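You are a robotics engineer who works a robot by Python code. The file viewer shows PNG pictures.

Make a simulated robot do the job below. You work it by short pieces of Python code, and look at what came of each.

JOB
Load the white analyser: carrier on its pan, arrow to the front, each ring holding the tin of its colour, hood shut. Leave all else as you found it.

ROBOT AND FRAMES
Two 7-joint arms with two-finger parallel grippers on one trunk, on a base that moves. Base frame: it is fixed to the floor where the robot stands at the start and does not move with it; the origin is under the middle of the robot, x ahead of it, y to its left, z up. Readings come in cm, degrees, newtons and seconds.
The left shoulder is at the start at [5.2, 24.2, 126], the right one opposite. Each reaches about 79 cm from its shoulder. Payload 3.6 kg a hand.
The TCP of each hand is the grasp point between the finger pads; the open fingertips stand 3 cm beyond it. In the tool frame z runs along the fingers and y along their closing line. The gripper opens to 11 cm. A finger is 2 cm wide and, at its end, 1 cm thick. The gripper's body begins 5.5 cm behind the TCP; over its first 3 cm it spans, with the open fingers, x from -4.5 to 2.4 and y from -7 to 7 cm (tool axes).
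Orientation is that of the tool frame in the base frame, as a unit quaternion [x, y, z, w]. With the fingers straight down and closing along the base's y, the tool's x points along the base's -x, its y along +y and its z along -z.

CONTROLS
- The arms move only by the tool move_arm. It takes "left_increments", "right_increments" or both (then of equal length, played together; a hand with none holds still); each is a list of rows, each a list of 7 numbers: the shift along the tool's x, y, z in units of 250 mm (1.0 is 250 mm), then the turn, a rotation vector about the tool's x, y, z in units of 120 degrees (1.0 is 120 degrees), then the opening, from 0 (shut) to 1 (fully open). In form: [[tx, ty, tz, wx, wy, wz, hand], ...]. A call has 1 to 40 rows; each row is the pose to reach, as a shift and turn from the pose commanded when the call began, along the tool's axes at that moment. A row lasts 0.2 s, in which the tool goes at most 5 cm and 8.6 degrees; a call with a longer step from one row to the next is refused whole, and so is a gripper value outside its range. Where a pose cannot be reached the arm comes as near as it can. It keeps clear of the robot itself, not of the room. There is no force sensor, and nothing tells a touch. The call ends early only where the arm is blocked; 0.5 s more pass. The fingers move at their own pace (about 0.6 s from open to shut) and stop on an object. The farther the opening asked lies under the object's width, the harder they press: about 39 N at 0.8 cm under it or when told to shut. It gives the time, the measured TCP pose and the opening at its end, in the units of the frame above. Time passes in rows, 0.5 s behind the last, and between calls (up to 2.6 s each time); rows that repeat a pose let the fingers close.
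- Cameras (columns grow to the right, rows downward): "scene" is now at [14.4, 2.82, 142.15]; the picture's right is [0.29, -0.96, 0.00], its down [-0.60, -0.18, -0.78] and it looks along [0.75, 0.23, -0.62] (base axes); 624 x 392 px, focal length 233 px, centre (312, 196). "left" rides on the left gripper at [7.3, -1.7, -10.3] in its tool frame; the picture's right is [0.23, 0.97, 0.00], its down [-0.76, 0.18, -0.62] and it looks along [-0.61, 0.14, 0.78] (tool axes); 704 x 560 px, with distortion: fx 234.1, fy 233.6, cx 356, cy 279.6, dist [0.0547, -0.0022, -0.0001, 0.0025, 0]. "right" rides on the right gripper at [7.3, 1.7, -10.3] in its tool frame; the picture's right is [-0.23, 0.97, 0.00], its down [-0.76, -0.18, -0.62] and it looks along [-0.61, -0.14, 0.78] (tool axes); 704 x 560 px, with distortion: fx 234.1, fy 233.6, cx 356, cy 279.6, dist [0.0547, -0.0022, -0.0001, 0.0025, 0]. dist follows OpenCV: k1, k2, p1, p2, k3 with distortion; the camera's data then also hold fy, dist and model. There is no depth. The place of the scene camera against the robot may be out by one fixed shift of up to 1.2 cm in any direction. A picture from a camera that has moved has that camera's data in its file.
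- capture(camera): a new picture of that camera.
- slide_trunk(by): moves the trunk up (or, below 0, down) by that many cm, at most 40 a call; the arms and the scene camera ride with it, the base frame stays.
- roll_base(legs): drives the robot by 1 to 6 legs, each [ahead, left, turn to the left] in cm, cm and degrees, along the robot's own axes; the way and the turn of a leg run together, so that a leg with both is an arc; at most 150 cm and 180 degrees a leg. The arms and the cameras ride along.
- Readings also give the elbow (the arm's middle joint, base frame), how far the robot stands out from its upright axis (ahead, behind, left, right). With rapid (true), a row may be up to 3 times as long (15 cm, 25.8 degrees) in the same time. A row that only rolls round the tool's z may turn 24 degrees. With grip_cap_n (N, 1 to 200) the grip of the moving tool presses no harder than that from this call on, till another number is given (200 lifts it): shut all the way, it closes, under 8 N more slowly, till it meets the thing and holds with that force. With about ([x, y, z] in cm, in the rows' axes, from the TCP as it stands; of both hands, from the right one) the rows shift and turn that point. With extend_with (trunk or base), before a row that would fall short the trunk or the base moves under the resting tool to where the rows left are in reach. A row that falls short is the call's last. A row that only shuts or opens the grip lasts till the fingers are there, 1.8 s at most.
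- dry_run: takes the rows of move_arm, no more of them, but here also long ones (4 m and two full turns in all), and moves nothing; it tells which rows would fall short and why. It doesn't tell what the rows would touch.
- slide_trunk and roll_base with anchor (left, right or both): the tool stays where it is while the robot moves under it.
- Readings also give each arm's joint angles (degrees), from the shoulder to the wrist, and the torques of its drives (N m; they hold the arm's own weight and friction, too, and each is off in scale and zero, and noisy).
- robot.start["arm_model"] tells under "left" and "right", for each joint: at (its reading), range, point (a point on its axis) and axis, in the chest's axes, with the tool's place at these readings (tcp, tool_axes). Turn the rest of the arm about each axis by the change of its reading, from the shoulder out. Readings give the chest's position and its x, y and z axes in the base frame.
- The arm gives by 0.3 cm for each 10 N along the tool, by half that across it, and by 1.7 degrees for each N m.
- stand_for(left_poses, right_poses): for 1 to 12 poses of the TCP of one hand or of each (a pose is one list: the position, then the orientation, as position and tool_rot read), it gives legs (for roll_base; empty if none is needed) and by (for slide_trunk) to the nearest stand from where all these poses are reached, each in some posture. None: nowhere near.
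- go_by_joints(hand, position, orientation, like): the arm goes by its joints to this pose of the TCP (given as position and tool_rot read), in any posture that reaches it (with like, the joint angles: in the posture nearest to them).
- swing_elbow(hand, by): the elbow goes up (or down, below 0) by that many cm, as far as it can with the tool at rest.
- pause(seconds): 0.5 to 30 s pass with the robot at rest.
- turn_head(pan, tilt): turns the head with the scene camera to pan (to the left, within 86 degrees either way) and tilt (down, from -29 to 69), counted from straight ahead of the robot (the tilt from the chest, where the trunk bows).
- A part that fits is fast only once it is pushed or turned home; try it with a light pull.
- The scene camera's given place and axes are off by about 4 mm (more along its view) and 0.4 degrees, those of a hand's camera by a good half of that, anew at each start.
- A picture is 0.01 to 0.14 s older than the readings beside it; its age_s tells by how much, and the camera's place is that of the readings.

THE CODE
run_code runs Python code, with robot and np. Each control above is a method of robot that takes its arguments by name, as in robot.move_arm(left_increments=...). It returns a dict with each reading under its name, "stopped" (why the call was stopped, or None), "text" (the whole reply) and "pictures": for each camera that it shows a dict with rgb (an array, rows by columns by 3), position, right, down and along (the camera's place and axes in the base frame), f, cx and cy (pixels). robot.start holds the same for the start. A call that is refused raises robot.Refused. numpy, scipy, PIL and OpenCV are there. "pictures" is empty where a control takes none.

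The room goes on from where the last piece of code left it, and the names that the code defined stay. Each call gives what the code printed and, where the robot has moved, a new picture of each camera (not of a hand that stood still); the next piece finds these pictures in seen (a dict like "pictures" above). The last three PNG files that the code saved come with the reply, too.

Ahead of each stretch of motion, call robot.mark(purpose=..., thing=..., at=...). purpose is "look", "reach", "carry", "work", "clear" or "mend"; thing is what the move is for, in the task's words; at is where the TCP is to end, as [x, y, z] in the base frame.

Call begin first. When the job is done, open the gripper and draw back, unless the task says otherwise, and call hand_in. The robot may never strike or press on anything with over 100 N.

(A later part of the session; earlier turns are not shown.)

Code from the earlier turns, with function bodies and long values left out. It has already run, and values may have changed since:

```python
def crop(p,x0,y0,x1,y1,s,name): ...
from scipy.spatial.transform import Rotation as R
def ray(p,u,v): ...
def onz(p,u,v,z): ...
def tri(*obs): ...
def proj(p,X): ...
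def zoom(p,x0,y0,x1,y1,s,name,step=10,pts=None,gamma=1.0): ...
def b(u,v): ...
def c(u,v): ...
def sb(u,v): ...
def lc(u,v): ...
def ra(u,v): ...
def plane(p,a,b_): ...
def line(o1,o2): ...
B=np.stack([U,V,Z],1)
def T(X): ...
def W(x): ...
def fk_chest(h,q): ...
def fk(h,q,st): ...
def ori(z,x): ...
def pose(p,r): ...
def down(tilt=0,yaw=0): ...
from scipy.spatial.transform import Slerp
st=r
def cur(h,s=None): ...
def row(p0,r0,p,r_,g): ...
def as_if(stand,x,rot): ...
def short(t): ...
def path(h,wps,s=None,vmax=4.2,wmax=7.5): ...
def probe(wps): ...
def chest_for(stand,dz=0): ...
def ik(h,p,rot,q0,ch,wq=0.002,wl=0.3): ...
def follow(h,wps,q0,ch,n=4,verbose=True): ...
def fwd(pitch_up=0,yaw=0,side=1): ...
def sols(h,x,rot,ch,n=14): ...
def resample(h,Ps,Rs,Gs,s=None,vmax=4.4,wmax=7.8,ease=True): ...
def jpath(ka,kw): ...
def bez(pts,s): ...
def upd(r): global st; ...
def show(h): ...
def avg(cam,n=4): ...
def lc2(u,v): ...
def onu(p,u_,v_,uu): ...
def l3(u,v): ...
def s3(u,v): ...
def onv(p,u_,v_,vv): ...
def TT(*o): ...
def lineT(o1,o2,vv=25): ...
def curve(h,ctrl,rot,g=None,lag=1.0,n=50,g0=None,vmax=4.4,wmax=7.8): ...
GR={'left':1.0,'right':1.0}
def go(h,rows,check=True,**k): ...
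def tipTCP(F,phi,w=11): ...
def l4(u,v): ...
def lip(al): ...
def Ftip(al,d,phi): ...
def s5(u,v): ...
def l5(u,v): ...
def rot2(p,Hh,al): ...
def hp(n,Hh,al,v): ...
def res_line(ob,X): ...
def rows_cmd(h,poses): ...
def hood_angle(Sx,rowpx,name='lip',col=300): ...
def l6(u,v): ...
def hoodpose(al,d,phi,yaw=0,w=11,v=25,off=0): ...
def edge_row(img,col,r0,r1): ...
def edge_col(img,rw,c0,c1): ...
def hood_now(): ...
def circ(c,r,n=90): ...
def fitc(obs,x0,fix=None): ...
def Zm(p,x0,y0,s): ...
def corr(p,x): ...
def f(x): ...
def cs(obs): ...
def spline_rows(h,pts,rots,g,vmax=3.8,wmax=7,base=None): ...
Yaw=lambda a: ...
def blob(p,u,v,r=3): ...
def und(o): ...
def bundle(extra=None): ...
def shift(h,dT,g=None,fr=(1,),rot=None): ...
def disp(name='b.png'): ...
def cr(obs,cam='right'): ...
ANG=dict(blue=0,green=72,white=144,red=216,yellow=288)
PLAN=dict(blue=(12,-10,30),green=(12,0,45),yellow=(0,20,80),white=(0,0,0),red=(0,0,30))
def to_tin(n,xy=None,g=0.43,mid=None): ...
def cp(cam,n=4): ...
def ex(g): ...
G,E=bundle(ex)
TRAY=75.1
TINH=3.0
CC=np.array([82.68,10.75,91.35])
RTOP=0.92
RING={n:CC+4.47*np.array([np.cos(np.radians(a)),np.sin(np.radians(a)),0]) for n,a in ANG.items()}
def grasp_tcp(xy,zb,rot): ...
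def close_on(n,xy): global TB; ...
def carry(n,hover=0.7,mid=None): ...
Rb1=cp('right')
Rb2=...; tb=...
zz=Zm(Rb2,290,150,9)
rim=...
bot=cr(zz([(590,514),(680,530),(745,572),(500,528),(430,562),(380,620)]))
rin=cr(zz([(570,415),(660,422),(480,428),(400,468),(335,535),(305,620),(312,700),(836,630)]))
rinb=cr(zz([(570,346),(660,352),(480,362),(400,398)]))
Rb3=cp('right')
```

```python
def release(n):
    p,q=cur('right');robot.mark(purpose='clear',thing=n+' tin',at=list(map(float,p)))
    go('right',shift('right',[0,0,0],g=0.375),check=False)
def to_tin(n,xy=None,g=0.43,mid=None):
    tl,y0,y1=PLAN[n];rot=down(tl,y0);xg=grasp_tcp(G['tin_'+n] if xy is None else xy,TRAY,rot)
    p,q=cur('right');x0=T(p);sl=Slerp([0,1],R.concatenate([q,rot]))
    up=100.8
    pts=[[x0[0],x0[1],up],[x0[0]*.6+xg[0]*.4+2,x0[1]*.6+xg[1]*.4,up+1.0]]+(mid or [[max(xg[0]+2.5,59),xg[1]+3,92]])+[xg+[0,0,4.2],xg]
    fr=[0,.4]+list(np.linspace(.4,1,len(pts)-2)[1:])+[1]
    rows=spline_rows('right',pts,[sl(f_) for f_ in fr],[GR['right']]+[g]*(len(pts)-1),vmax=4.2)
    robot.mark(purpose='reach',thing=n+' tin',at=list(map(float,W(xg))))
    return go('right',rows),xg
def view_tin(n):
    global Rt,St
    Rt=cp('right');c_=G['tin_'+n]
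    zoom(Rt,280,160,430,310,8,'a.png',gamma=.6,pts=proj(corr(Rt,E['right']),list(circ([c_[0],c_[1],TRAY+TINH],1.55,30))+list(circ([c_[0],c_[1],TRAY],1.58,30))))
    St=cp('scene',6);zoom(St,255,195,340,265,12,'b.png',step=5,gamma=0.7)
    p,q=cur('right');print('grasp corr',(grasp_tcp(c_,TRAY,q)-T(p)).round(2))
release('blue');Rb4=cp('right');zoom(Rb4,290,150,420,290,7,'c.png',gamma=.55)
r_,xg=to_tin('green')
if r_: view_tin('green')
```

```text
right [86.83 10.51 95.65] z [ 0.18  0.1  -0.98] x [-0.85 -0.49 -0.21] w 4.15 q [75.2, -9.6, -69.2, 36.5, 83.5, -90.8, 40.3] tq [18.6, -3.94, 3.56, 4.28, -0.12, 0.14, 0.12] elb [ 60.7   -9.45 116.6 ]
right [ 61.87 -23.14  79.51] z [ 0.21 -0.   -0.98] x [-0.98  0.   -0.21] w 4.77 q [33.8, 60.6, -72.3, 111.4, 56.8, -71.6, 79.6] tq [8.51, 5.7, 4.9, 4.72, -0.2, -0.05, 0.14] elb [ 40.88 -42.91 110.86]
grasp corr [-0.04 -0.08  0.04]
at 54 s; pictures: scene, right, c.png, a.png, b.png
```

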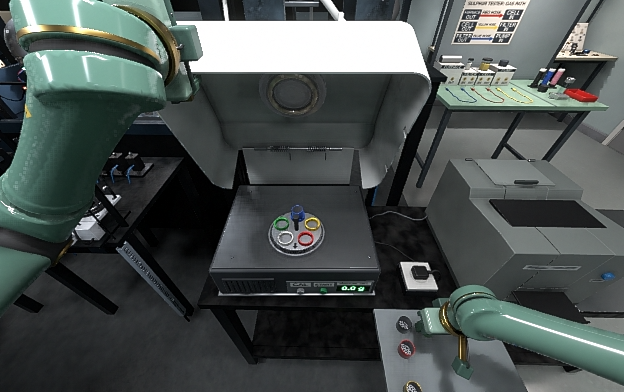

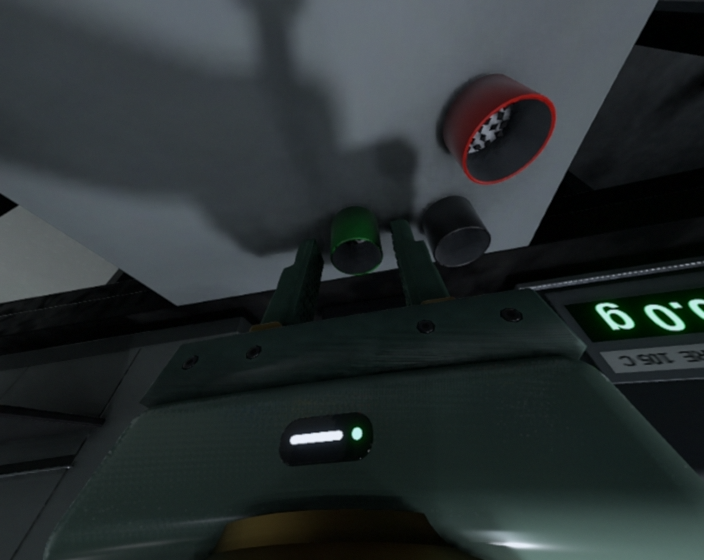

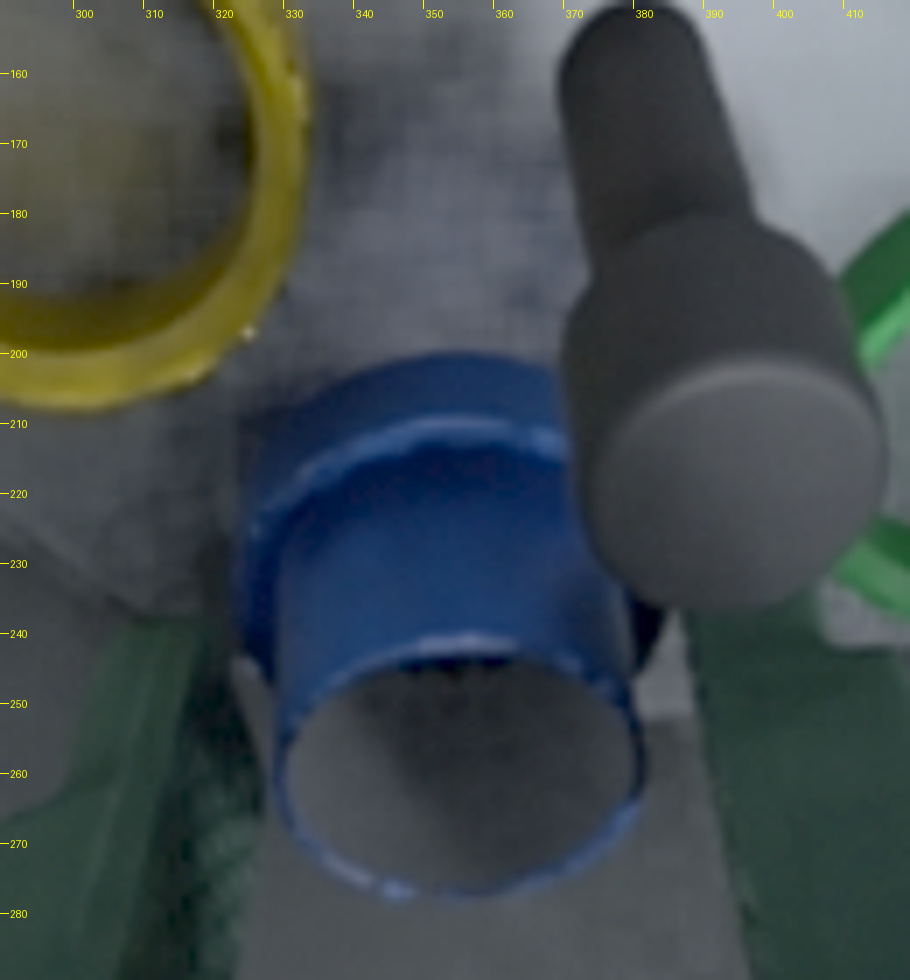

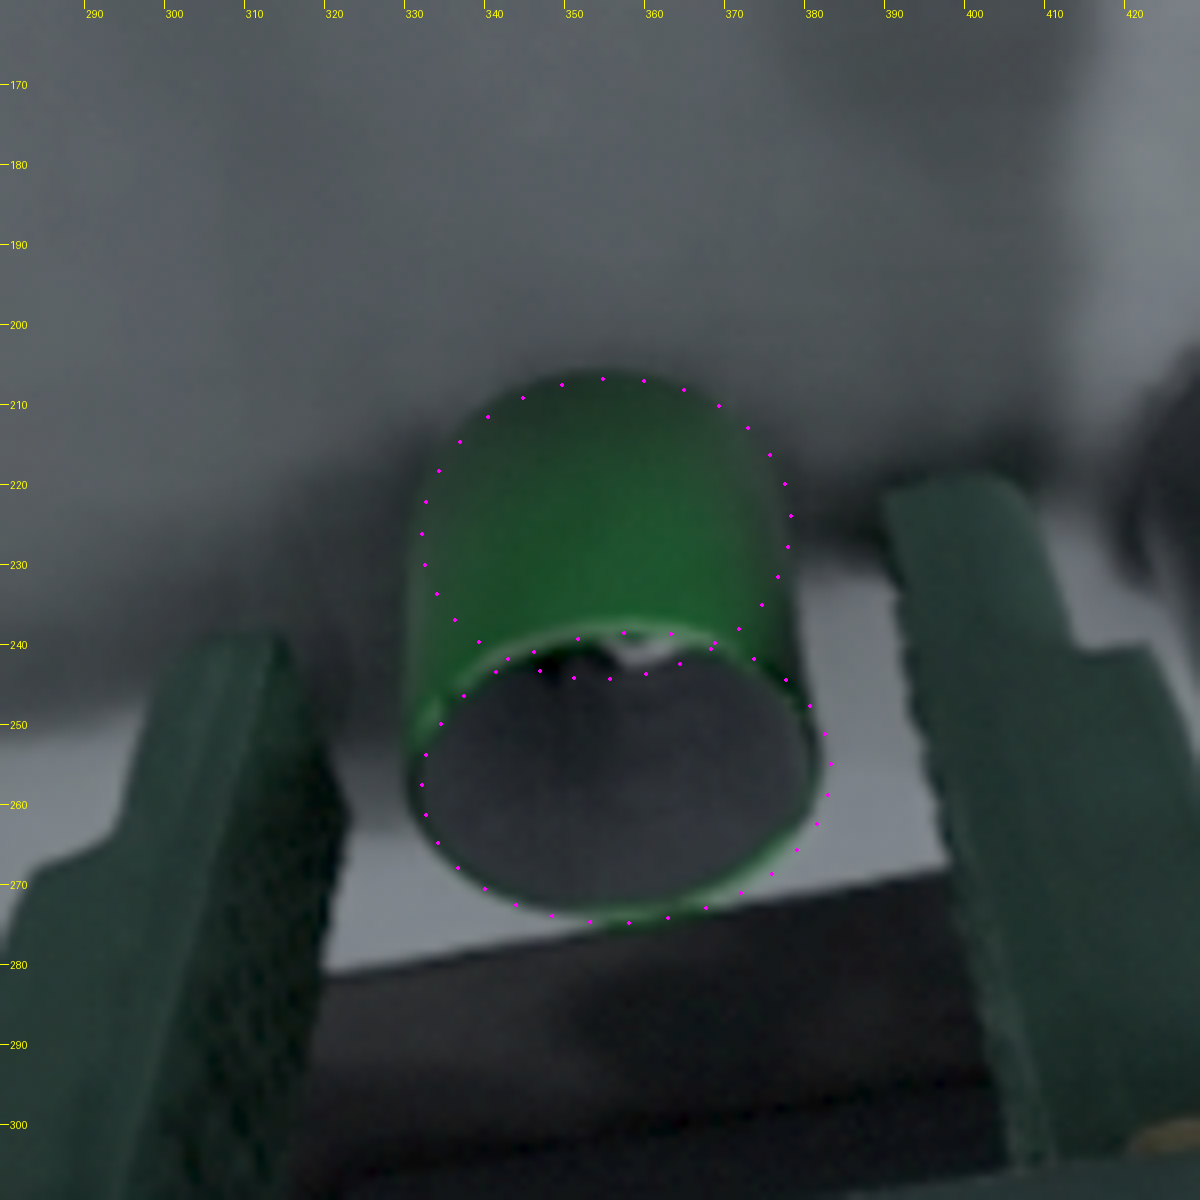

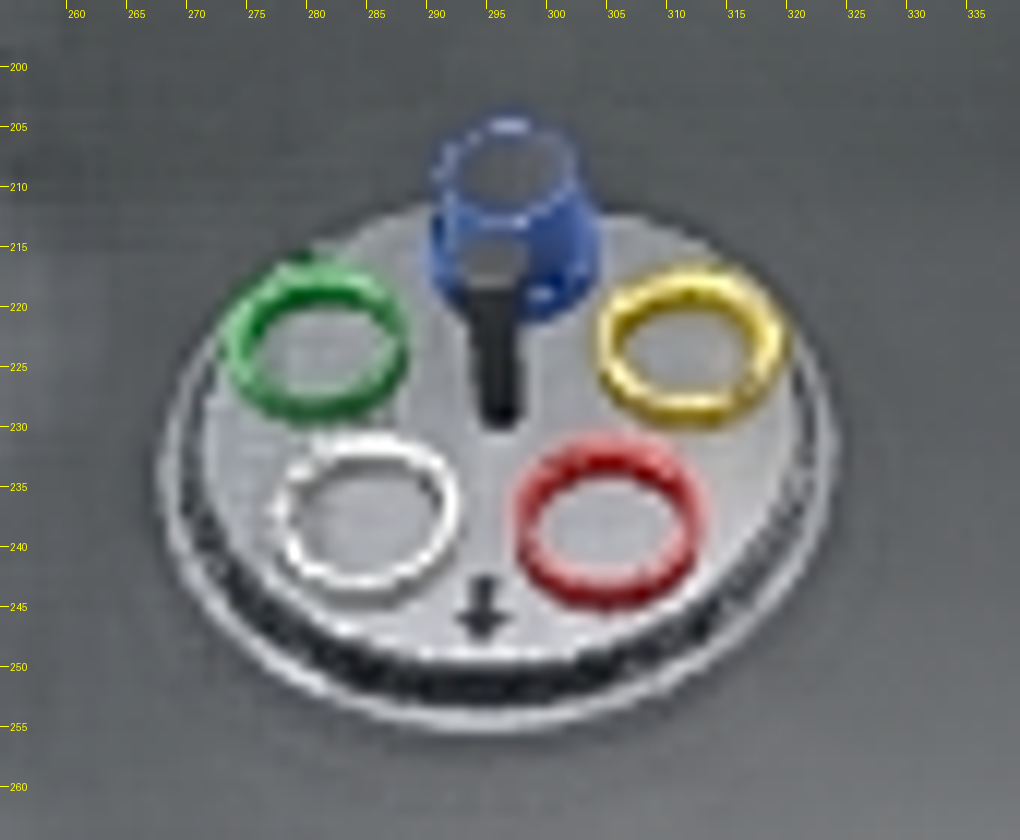

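```python
zq=Zm(Rb2,235,0,4)
rr={'yellow':zq([(215,450),(300,478),(370,560),(393,660),(355,750),(270,780),(170,745),(95,660),(80,580),(125,485)]),
'green':zq([(835,665),(900,690),(928,755),(900,840),(820,895),(760,906),(690,875),(720,725),(775,680)]),
'white':zq([(1000,88),(1090,130),(1128,240),(1100,370),(1020,485),(860,576),(770,540),(730,420),(765,280),(860,155)]),
'red':zq([(262,100),(275,230),(330,350),(470,430),(590,385),(660,250),(682,100)])}
F_={n:fitc(cr(o),list(RING[n])+[2],{2:92.27}) for n,o in rr.items()};F_['blue']=fitc(rin,list(RING['blue'])+[2],{2:92.27})
for n in F_: print(n,F_[n],RING[n].round(2))
for n in F_: RING[n]=np.r_[F_[n][0][:2]-F_['blue'][0][:2]+[87.22,10.7],91.45]
RTOP=.85
def hover_view(n):
    global Rh,tb
    Rh=cp('right',6);p,q=cur('right');tb=T(p+q.apply(TB));print('tin bottom',tb,'ring',RING[n])
    zoom(Rh,290,150,420,290,9,'a.png',gamma=.55)
close_on('green',G['tin_green'])
if 2.9<st['right_width']<3.4:
    r_,xp=carry('green')
    if r_: hover_view('green')
```

```text
yellow (array([83.92,  6.3 , 92.27,  2.06]), 0.028) [84.06  6.5  91.35]
green (array([84.09, 15.05, 92.27,  2.06]), 0.059) [84.06 15.   91.35]
white (array([79.  , 13.37, 92.27,  2.07]), 0.024) [79.06 13.38 91.35]
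red (array([78.93,  8.06, 92.27,  2.05]), 0.024) [79.06  8.12 91.35]
blue (array([87.09, 10.5 , 92.27,  2.05]), 0.007) [87.15 10.75 91.35]
corr [-0.04 -0.08  0.04]
right [ 61.93 -23.11  79.52] z [ 0.21 -0.   -0.98] x [-0.98  0.   -0.21] w 3.02 q [33.9, 60.5, -72.3, 111.3, 57.1, -71.7, 79.5] tq [8.47, 5.08, 4.94, 4.2, -0.13, 0.05, 0.07] elb [ 41.07 -43.   110.96]
bottom in tool [0.56 0.   4.4 ]
right [83.72 15.08 97.56] z [ 0.15  0.15 -0.98] x [-0.69 -0.69 -0.21] w 2.99 q [74.8, -11.4, -68.1, 43.5, 85.3, -96.0, 34.6] tq [17.7, -4.16, 4.09, 4.65, -0.14, 0.19, 0.16] elb [ 60.37  -8.32 116.63]
tin bottom [84.   15.34 93.14] ring [84.22 15.25 91.45]
at 60 s; pictures: scene, right, a.png
```

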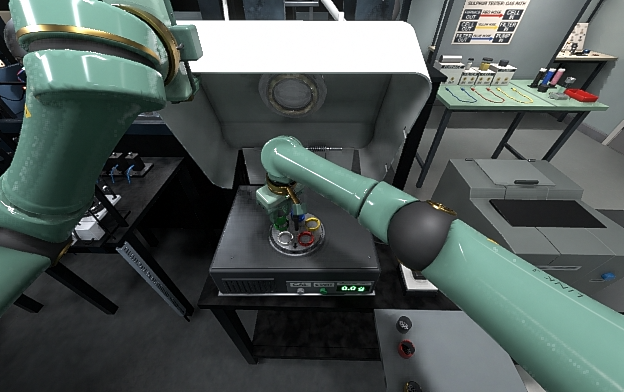

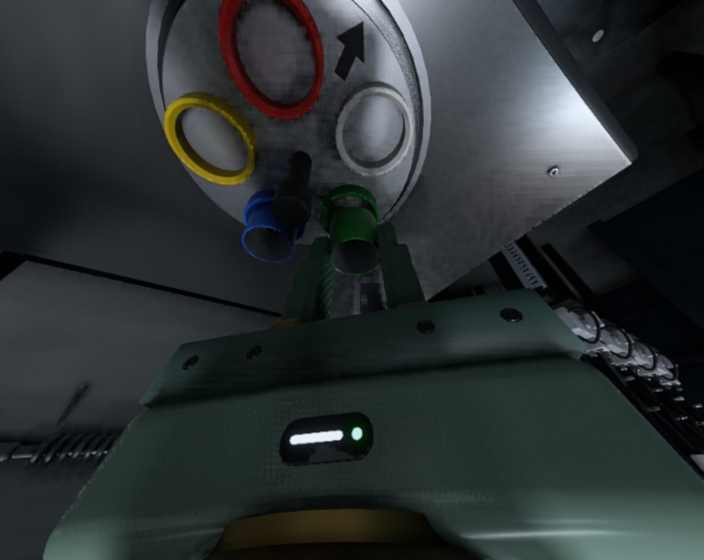

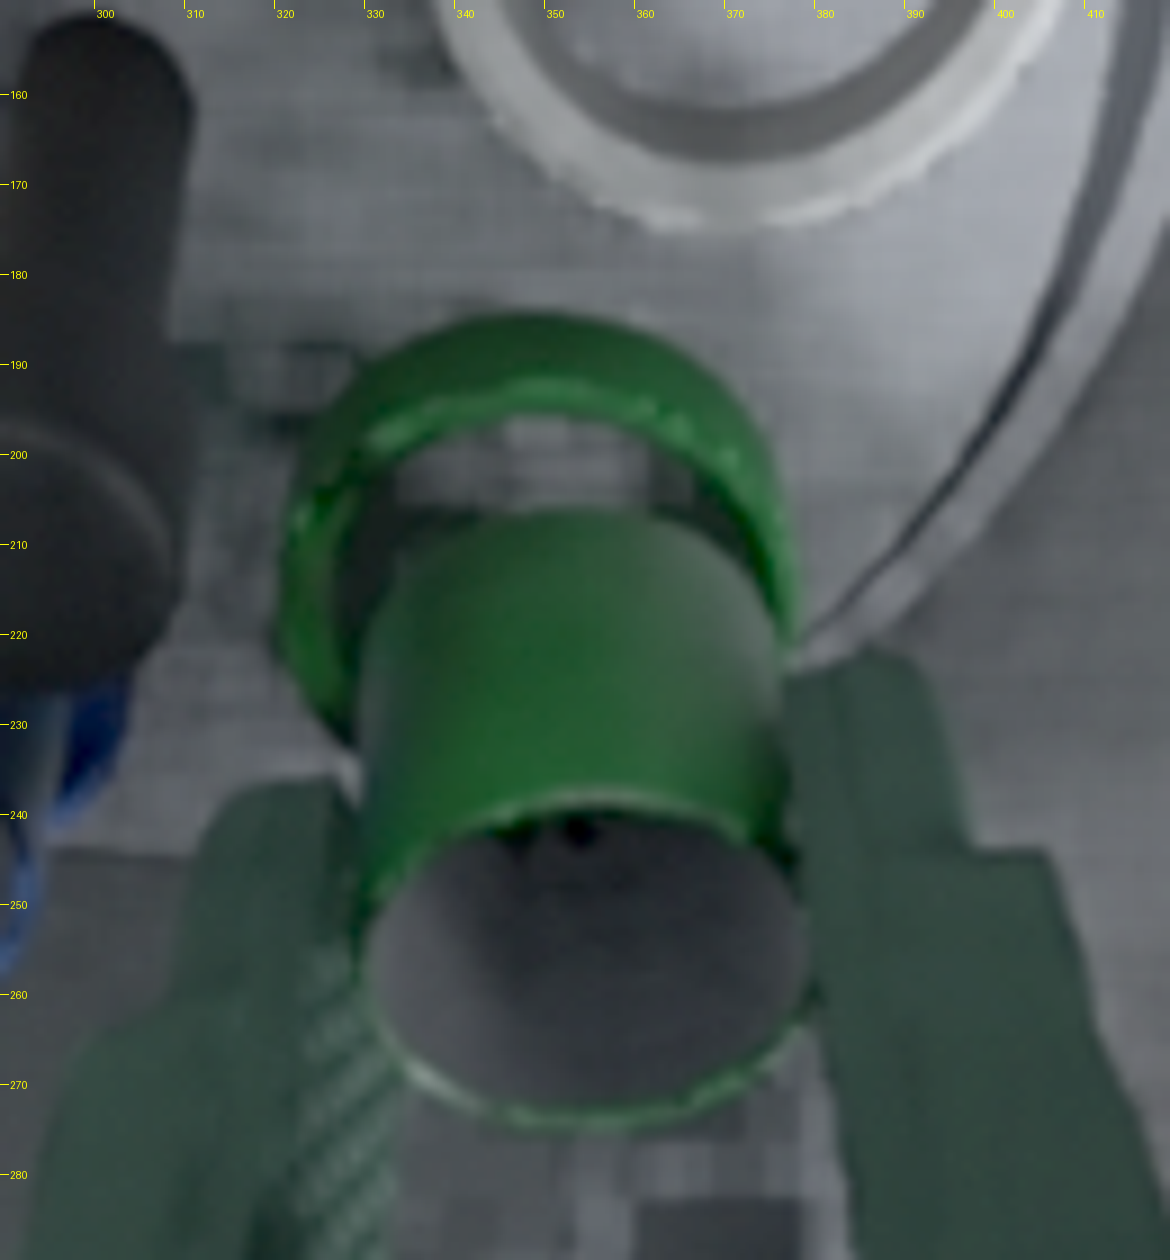

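```python
def align(n,rim,bot,rtop,rbot):
    zz=Zm(Rh,290,150,9)
    a=fitc(cr(zz(rim)),list(tb)+[1.55],{2:tb[2]+3});b_=fitc(cr(zz(bot)),list(tb)+[1.55],{2:tb[2],3:1.58})
    c1=fitc(cr(zz(rtop)),list(RING[n])+[2],{2:92.3});c2=fitc(cr(zz(rbot)),list(RING[n])+[2],{2:91.45,3:2.07})
    print(a,b_,c1,c2)
    d=(c1[0][:2]*.6+c2[0][:2]*.4)-(a[0][:2]+b_[0][:2])/2;print('shift',d.round(2),'gap',round(tb[2]-91.45,2));return d
d=align('green',[(600,797),(720,820),(790,885),(808,960),(785,1035),(700,1095),(580,1122),(450,1095),(385,1040),(364,975),(400,880),(480,822)],
 [(590,507),(680,523),(745,570),(500,520),(430,555),(380,615)],
 [(540,378),(650,398),(740,455),(790,560),(440,393),(350,440),(290,520),(278,610),(305,700),(798,630)],
 [(540,312),(650,335),(725,385),(440,328),(360,372)])
```

```text
(array([84.1 , 15.1 , 96.14,  1.53]), 0.021) (array([84.03, 15.1 , 93.14,  1.58]), 0.015) (array([84.15, 14.87, 92.3 ,  2.04]), 0.02) (array([84.16, 14.88, 91.45,  2.07]), 0.001)
shift [ 0.09 -0.23] gap 1.69
at 60 s; pictures: none, as the robot has not moved
```

```python
def lower(d,gap):
    p,q=cur('right');print('tq before',st['right_joint torques'])
    rows=[row(p,q,p+W([d[0]*a,d[1]*a,-gap*f_]),q,0) for a,f_ in[(.9,.2),(1,.5),(1,.8),(1,.95),(1,1)]]
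    go('right',rows,check=False)
    Rx=cp('right');zoom(Rx,290,150,420,290,7,'a.png',gamma=.55)
lower(d,1.6)
```

```text
tq before [17.7, -4.16, 4.09, 4.65, -0.14, 0.19, 0.16]
right [83.81 14.81 95.93] z [ 0.15  0.15 -0.98] x [-0.69 -0.69 -0.21] w 2.99 q [73.6, -11.9, -68.4, 41.3, 83.6, -93.3, 32.2] tq [18.33, -4.35, 3.86, 4.73, -0.03, 0.04, 0.16] elb [ 60.17  -8.32 115.94]
at 61 s; pictures: scene, right, a.png
```

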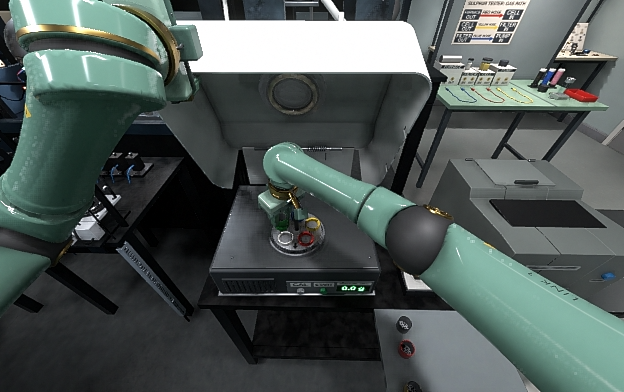

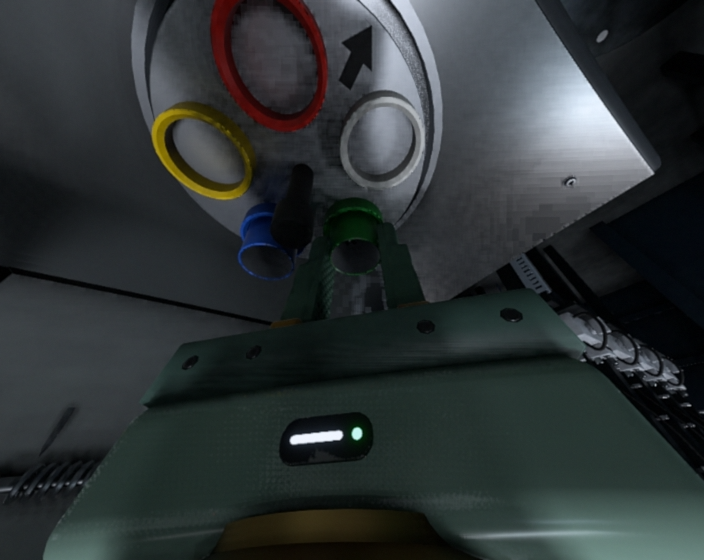

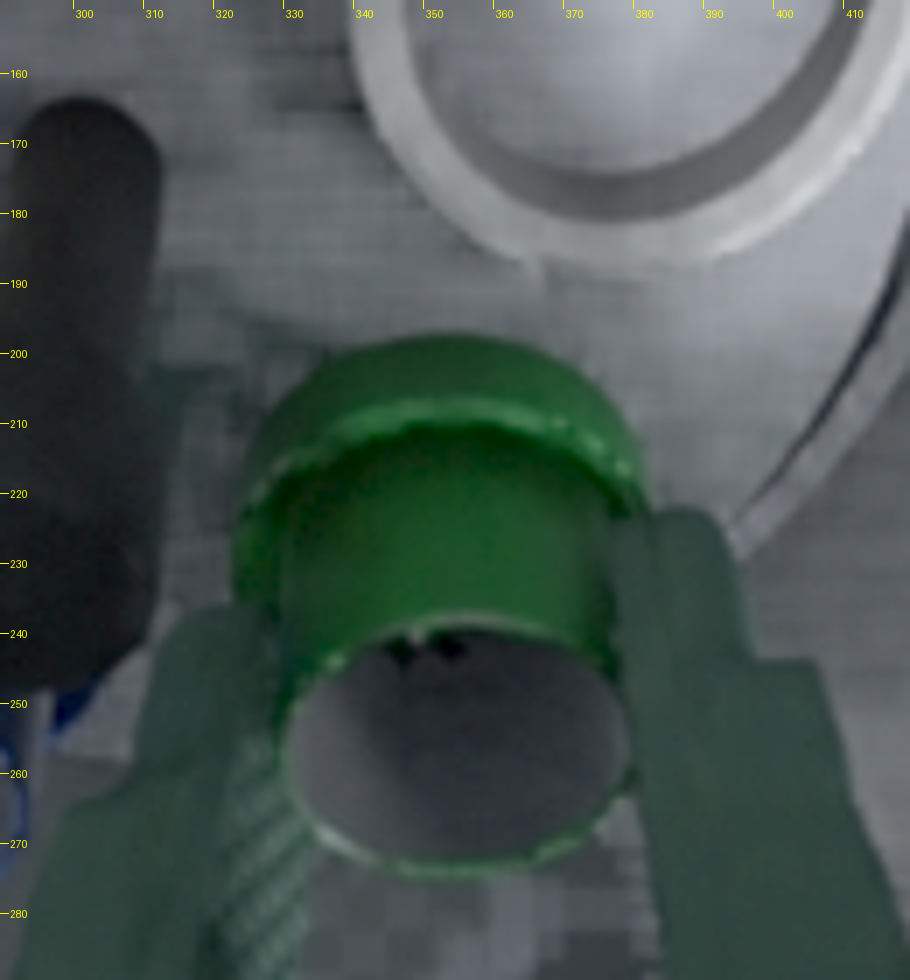

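```python
release('green')
r_,xg=to_tin('yellow')
if r_: view_tin('yellow')
```

```text
right [83.76 14.82 95.89] z [ 0.15  0.15 -0.98] x [-0.69 -0.69 -0.21] w 4.1 q [73.5, -11.8, -68.5, 41.5, 83.6, -93.3, 32.3] tq [18.15, -4.38, 3.94, 4.46, -0.02, 0.07, 0.12] elb [ 60.11  -7.86 115.89]
right [ 50.   -15.16  79.75] z [-0.  0. -1.] x [-0.94 -0.34  0.  ] w 4.77 q [31.5, 55.1, -81.6, 125.2, 61.3, -90.5, 81.5] tq [5.46, 4.05, 3.42, 5.84, -0.06, 0.02, 0.07] elb [ 41.22 -41.16 108.07]
grasp corr [-0.14  0.06 -0.15]
at 65 s; pictures: scene, right, a.png, b.png
```

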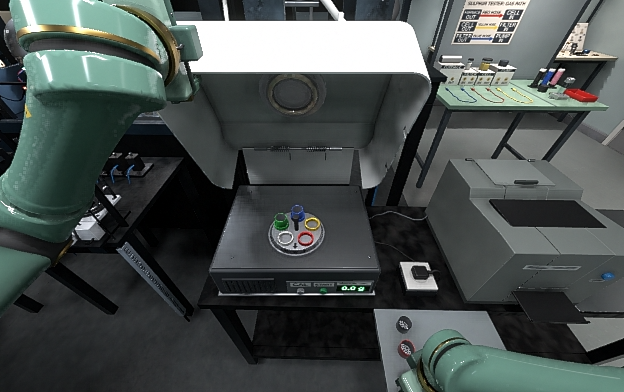

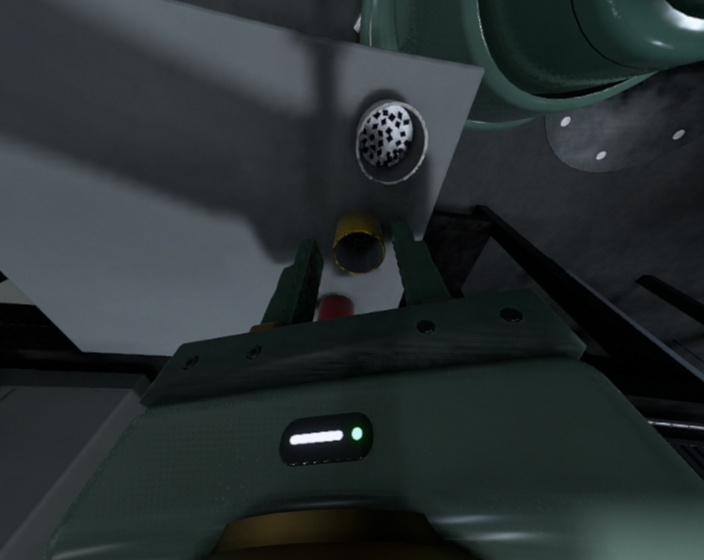

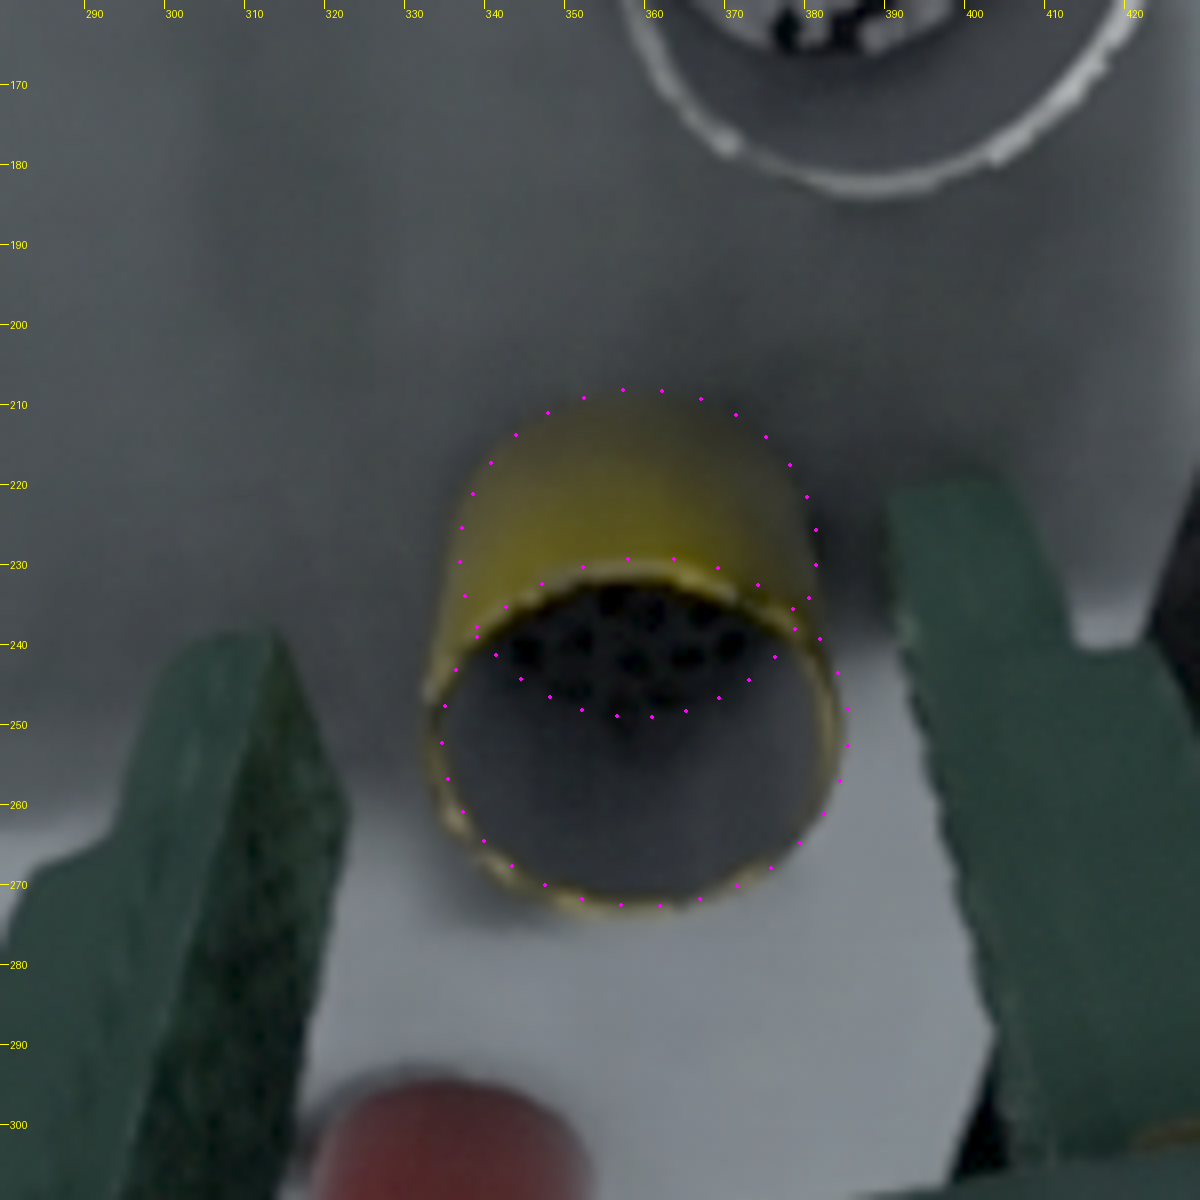

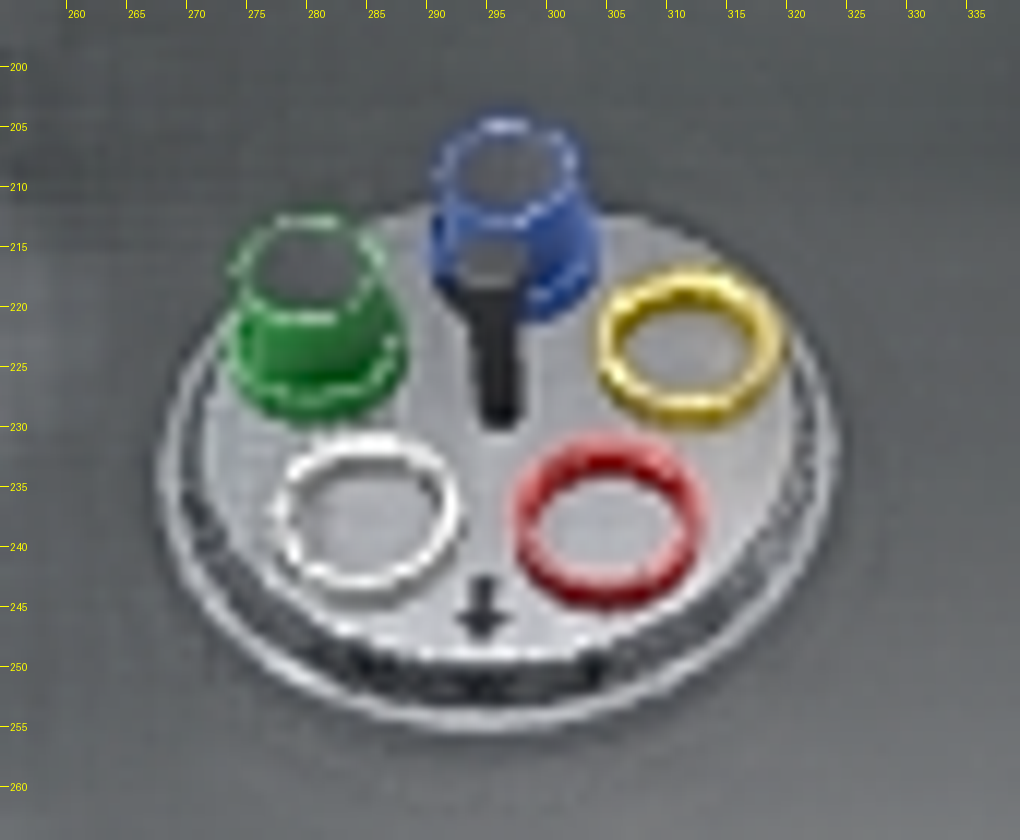

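```python
close_on('yellow',[49.85,-14.95])
if 2.8<st['right_width']<3.4:
    r_,xp=carry('yellow',hover=.6)
    if r_: hover_view('yellow')
```

```text
corr [-0.14  0.21 -0.15]
right [ 49.78 -15.14  79.63] z [-0.  0. -1.] x [-0.94 -0.34  0.  ] w 3.14 q [31.0, 54.8, -81.8, 125.1, 60.4, -90.4, 81.8] tq [6.38, 3.01, 3.46, 5.5, 0.06, -0.09, 0.14] elb [ 40.99 -40.65 108.07]
bottom in tool [-0.14  0.    4.53]
right [84.1   6.59 97.42] z [ 0. -0. -1.] x [-0.18 -0.98  0.  ] w 3.14 q [74.9, -6.7, -63.2, 41.4, 92.4, -113.7, -0.1] tq [18.76, -3.53, 3.5, 4.64, -0.09, 0.03, 0.17] elb [ 61.31 -10.83 116.73]
tin bottom [84.13  6.7  92.89] ring [84.05  6.5  91.45]
at 71 s; pictures: scene, right, a.png
```

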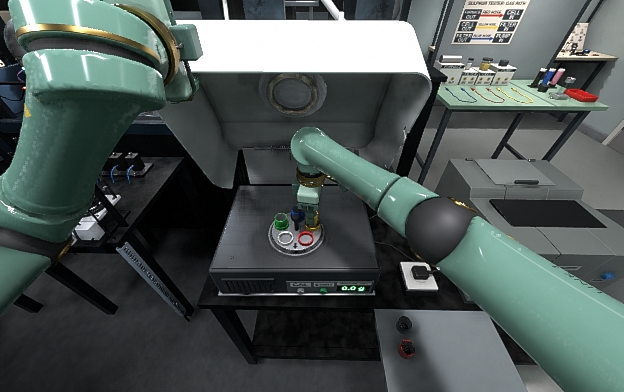

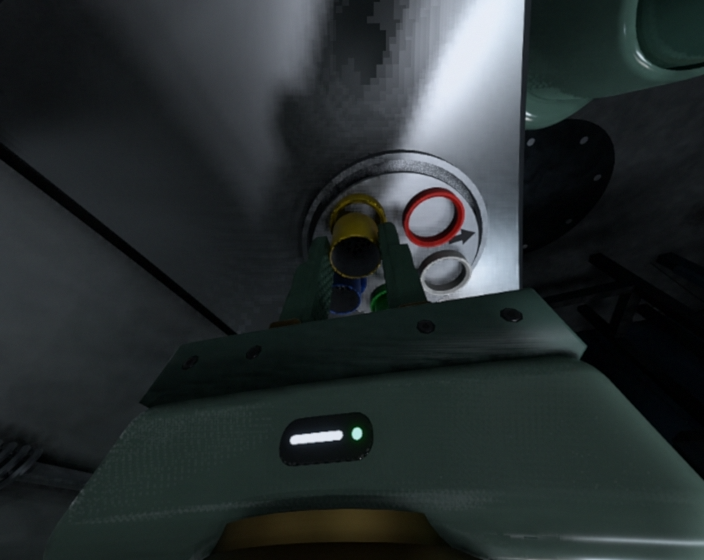

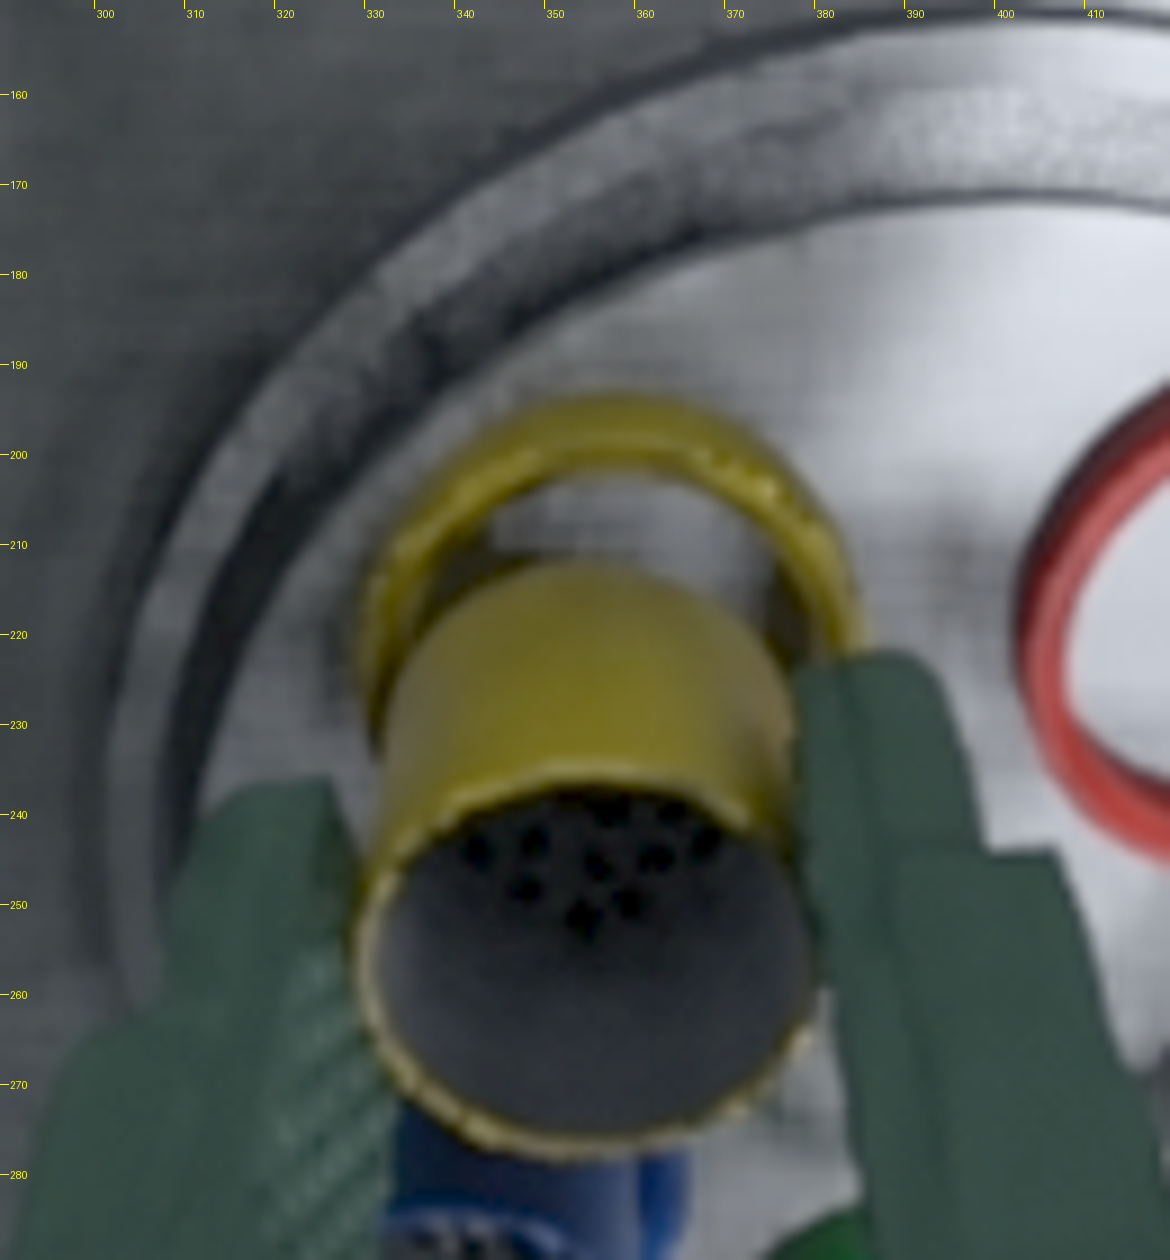

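```python
d=align('yellow',[(595,773),(700,795),(780,860),(817,960),(800,1040),(730,1112),(590,1150),(470,1125),(395,1060),(363,965),(385,875),(460,808)],
 [(590,560),(680,580),(750,640),(500,577),(430,628),(390,700)],
 [(615,428),(720,450),(800,505),(855,600),(870,650),(510,452),(420,510),(368,600),(358,680)],
 [(615,390),(710,410),(780,455),(520,412)])
if np.linalg.norm(d)<.5: lower(d,tb[2]-91.45-.06)
```

```text
(array([84.33,  6.7 , 95.89,  1.53]), 0.012) (array([84.33,  6.59, 92.89,  1.58]), 0.007) (array([84.01,  6.4 , 92.3 ,  2.03]), 0.012) (array([84.04,  6.46, 91.45,  2.07]), 0.014)
shift [-0.31 -0.22] gap 1.44
tq before [18.76, -3.53, 3.5, 4.64, -0.09, 0.03, 0.17]
right [83.77  6.45 95.92] z [ 0.   -0.01 -1.  ] x [-0.17 -0.98  0.  ] w 3.14 q [73.2, -5.8, -63.7, 43.1, 91.0, -112.2, -0.2] tq [17.64, -3.56, 3.49, 4.42, 0.08, -0.16, 0.15] elb [ 61.03 -11.41 115.82]
at 72 s; pictures: scene, right, a.png
```

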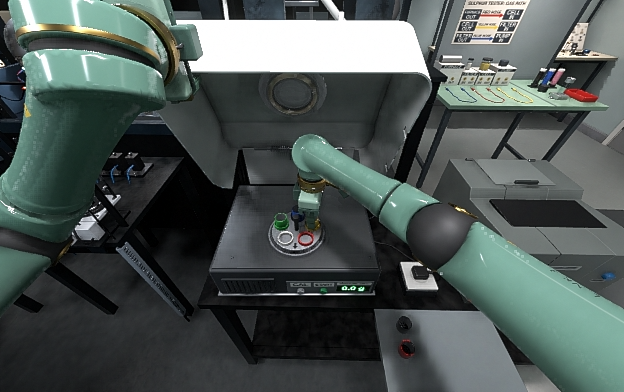

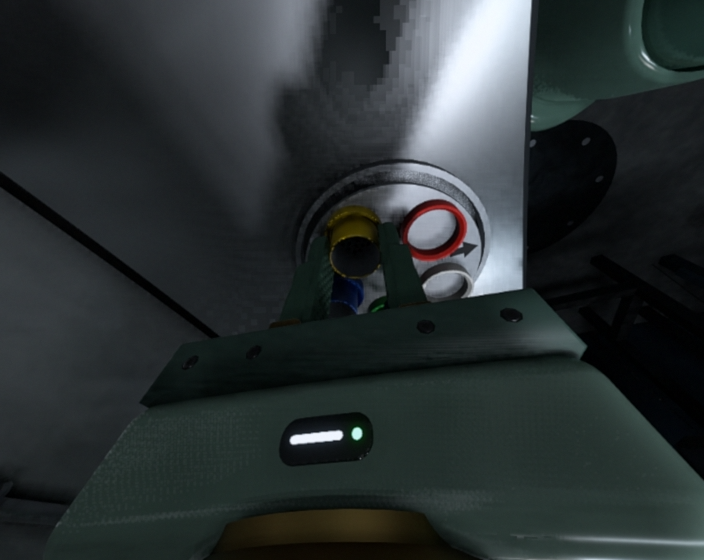

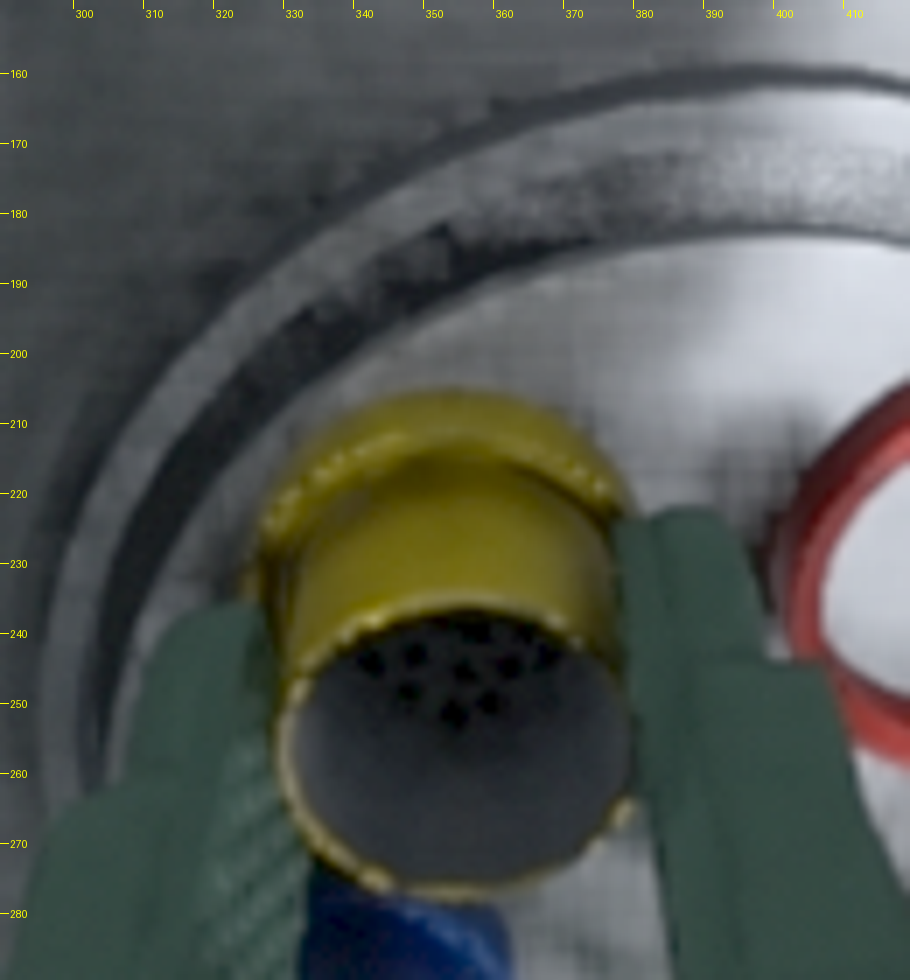

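```python
wr=fitc(cr([(Rt,*a) for a in[(388,182.6),(370,177),(358,160),(357,140),(367,112),(390,99.5),(412,107),(427,135),(421,159),(405,178)]]),[44,-14,78.1,1.55],{2:78.1});print(wr)
release('yellow')
xyw=(G['tin_white'][:2]+wr[0][:2])/2+[0,.1]
r_,xg=to_tin('white',xy=xyw,mid=[[56,-11,91]])
if r_: view_tin('white')
```

```text
(array([ 44.09, -14.47,  78.1 ,   1.58]), 0.031)
right [83.82  6.47 95.87] z [ 0. -0. -1.] x [-0.17 -0.98  0.  ] w 4.13 q [73.2, -6.0, -63.7, 42.6, 90.9, -112.0, -0.5] tq [19.23, -4.4, 3.72, 4.4, -0.03, -0.06, 0.15] elb [ 60.82 -11.46 115.81]
right [ 44.11 -14.39  79.82] z [-0.01  0.   -1.  ] x [-1.   -0.    0.01] w 4.75 q [25.1, 56.2, -85.4, 131.4, 52.5, -92.6, 109.0] tq [3.71, 3.87, 2.68, 6.07, -0.08, 0.08, 0.09] elb [ 38.82 -41.59 107.44]
grasp corr [-0.02 -0.   -0.22]
at 77 s; pictures: scene, right, a.png, b.png
```

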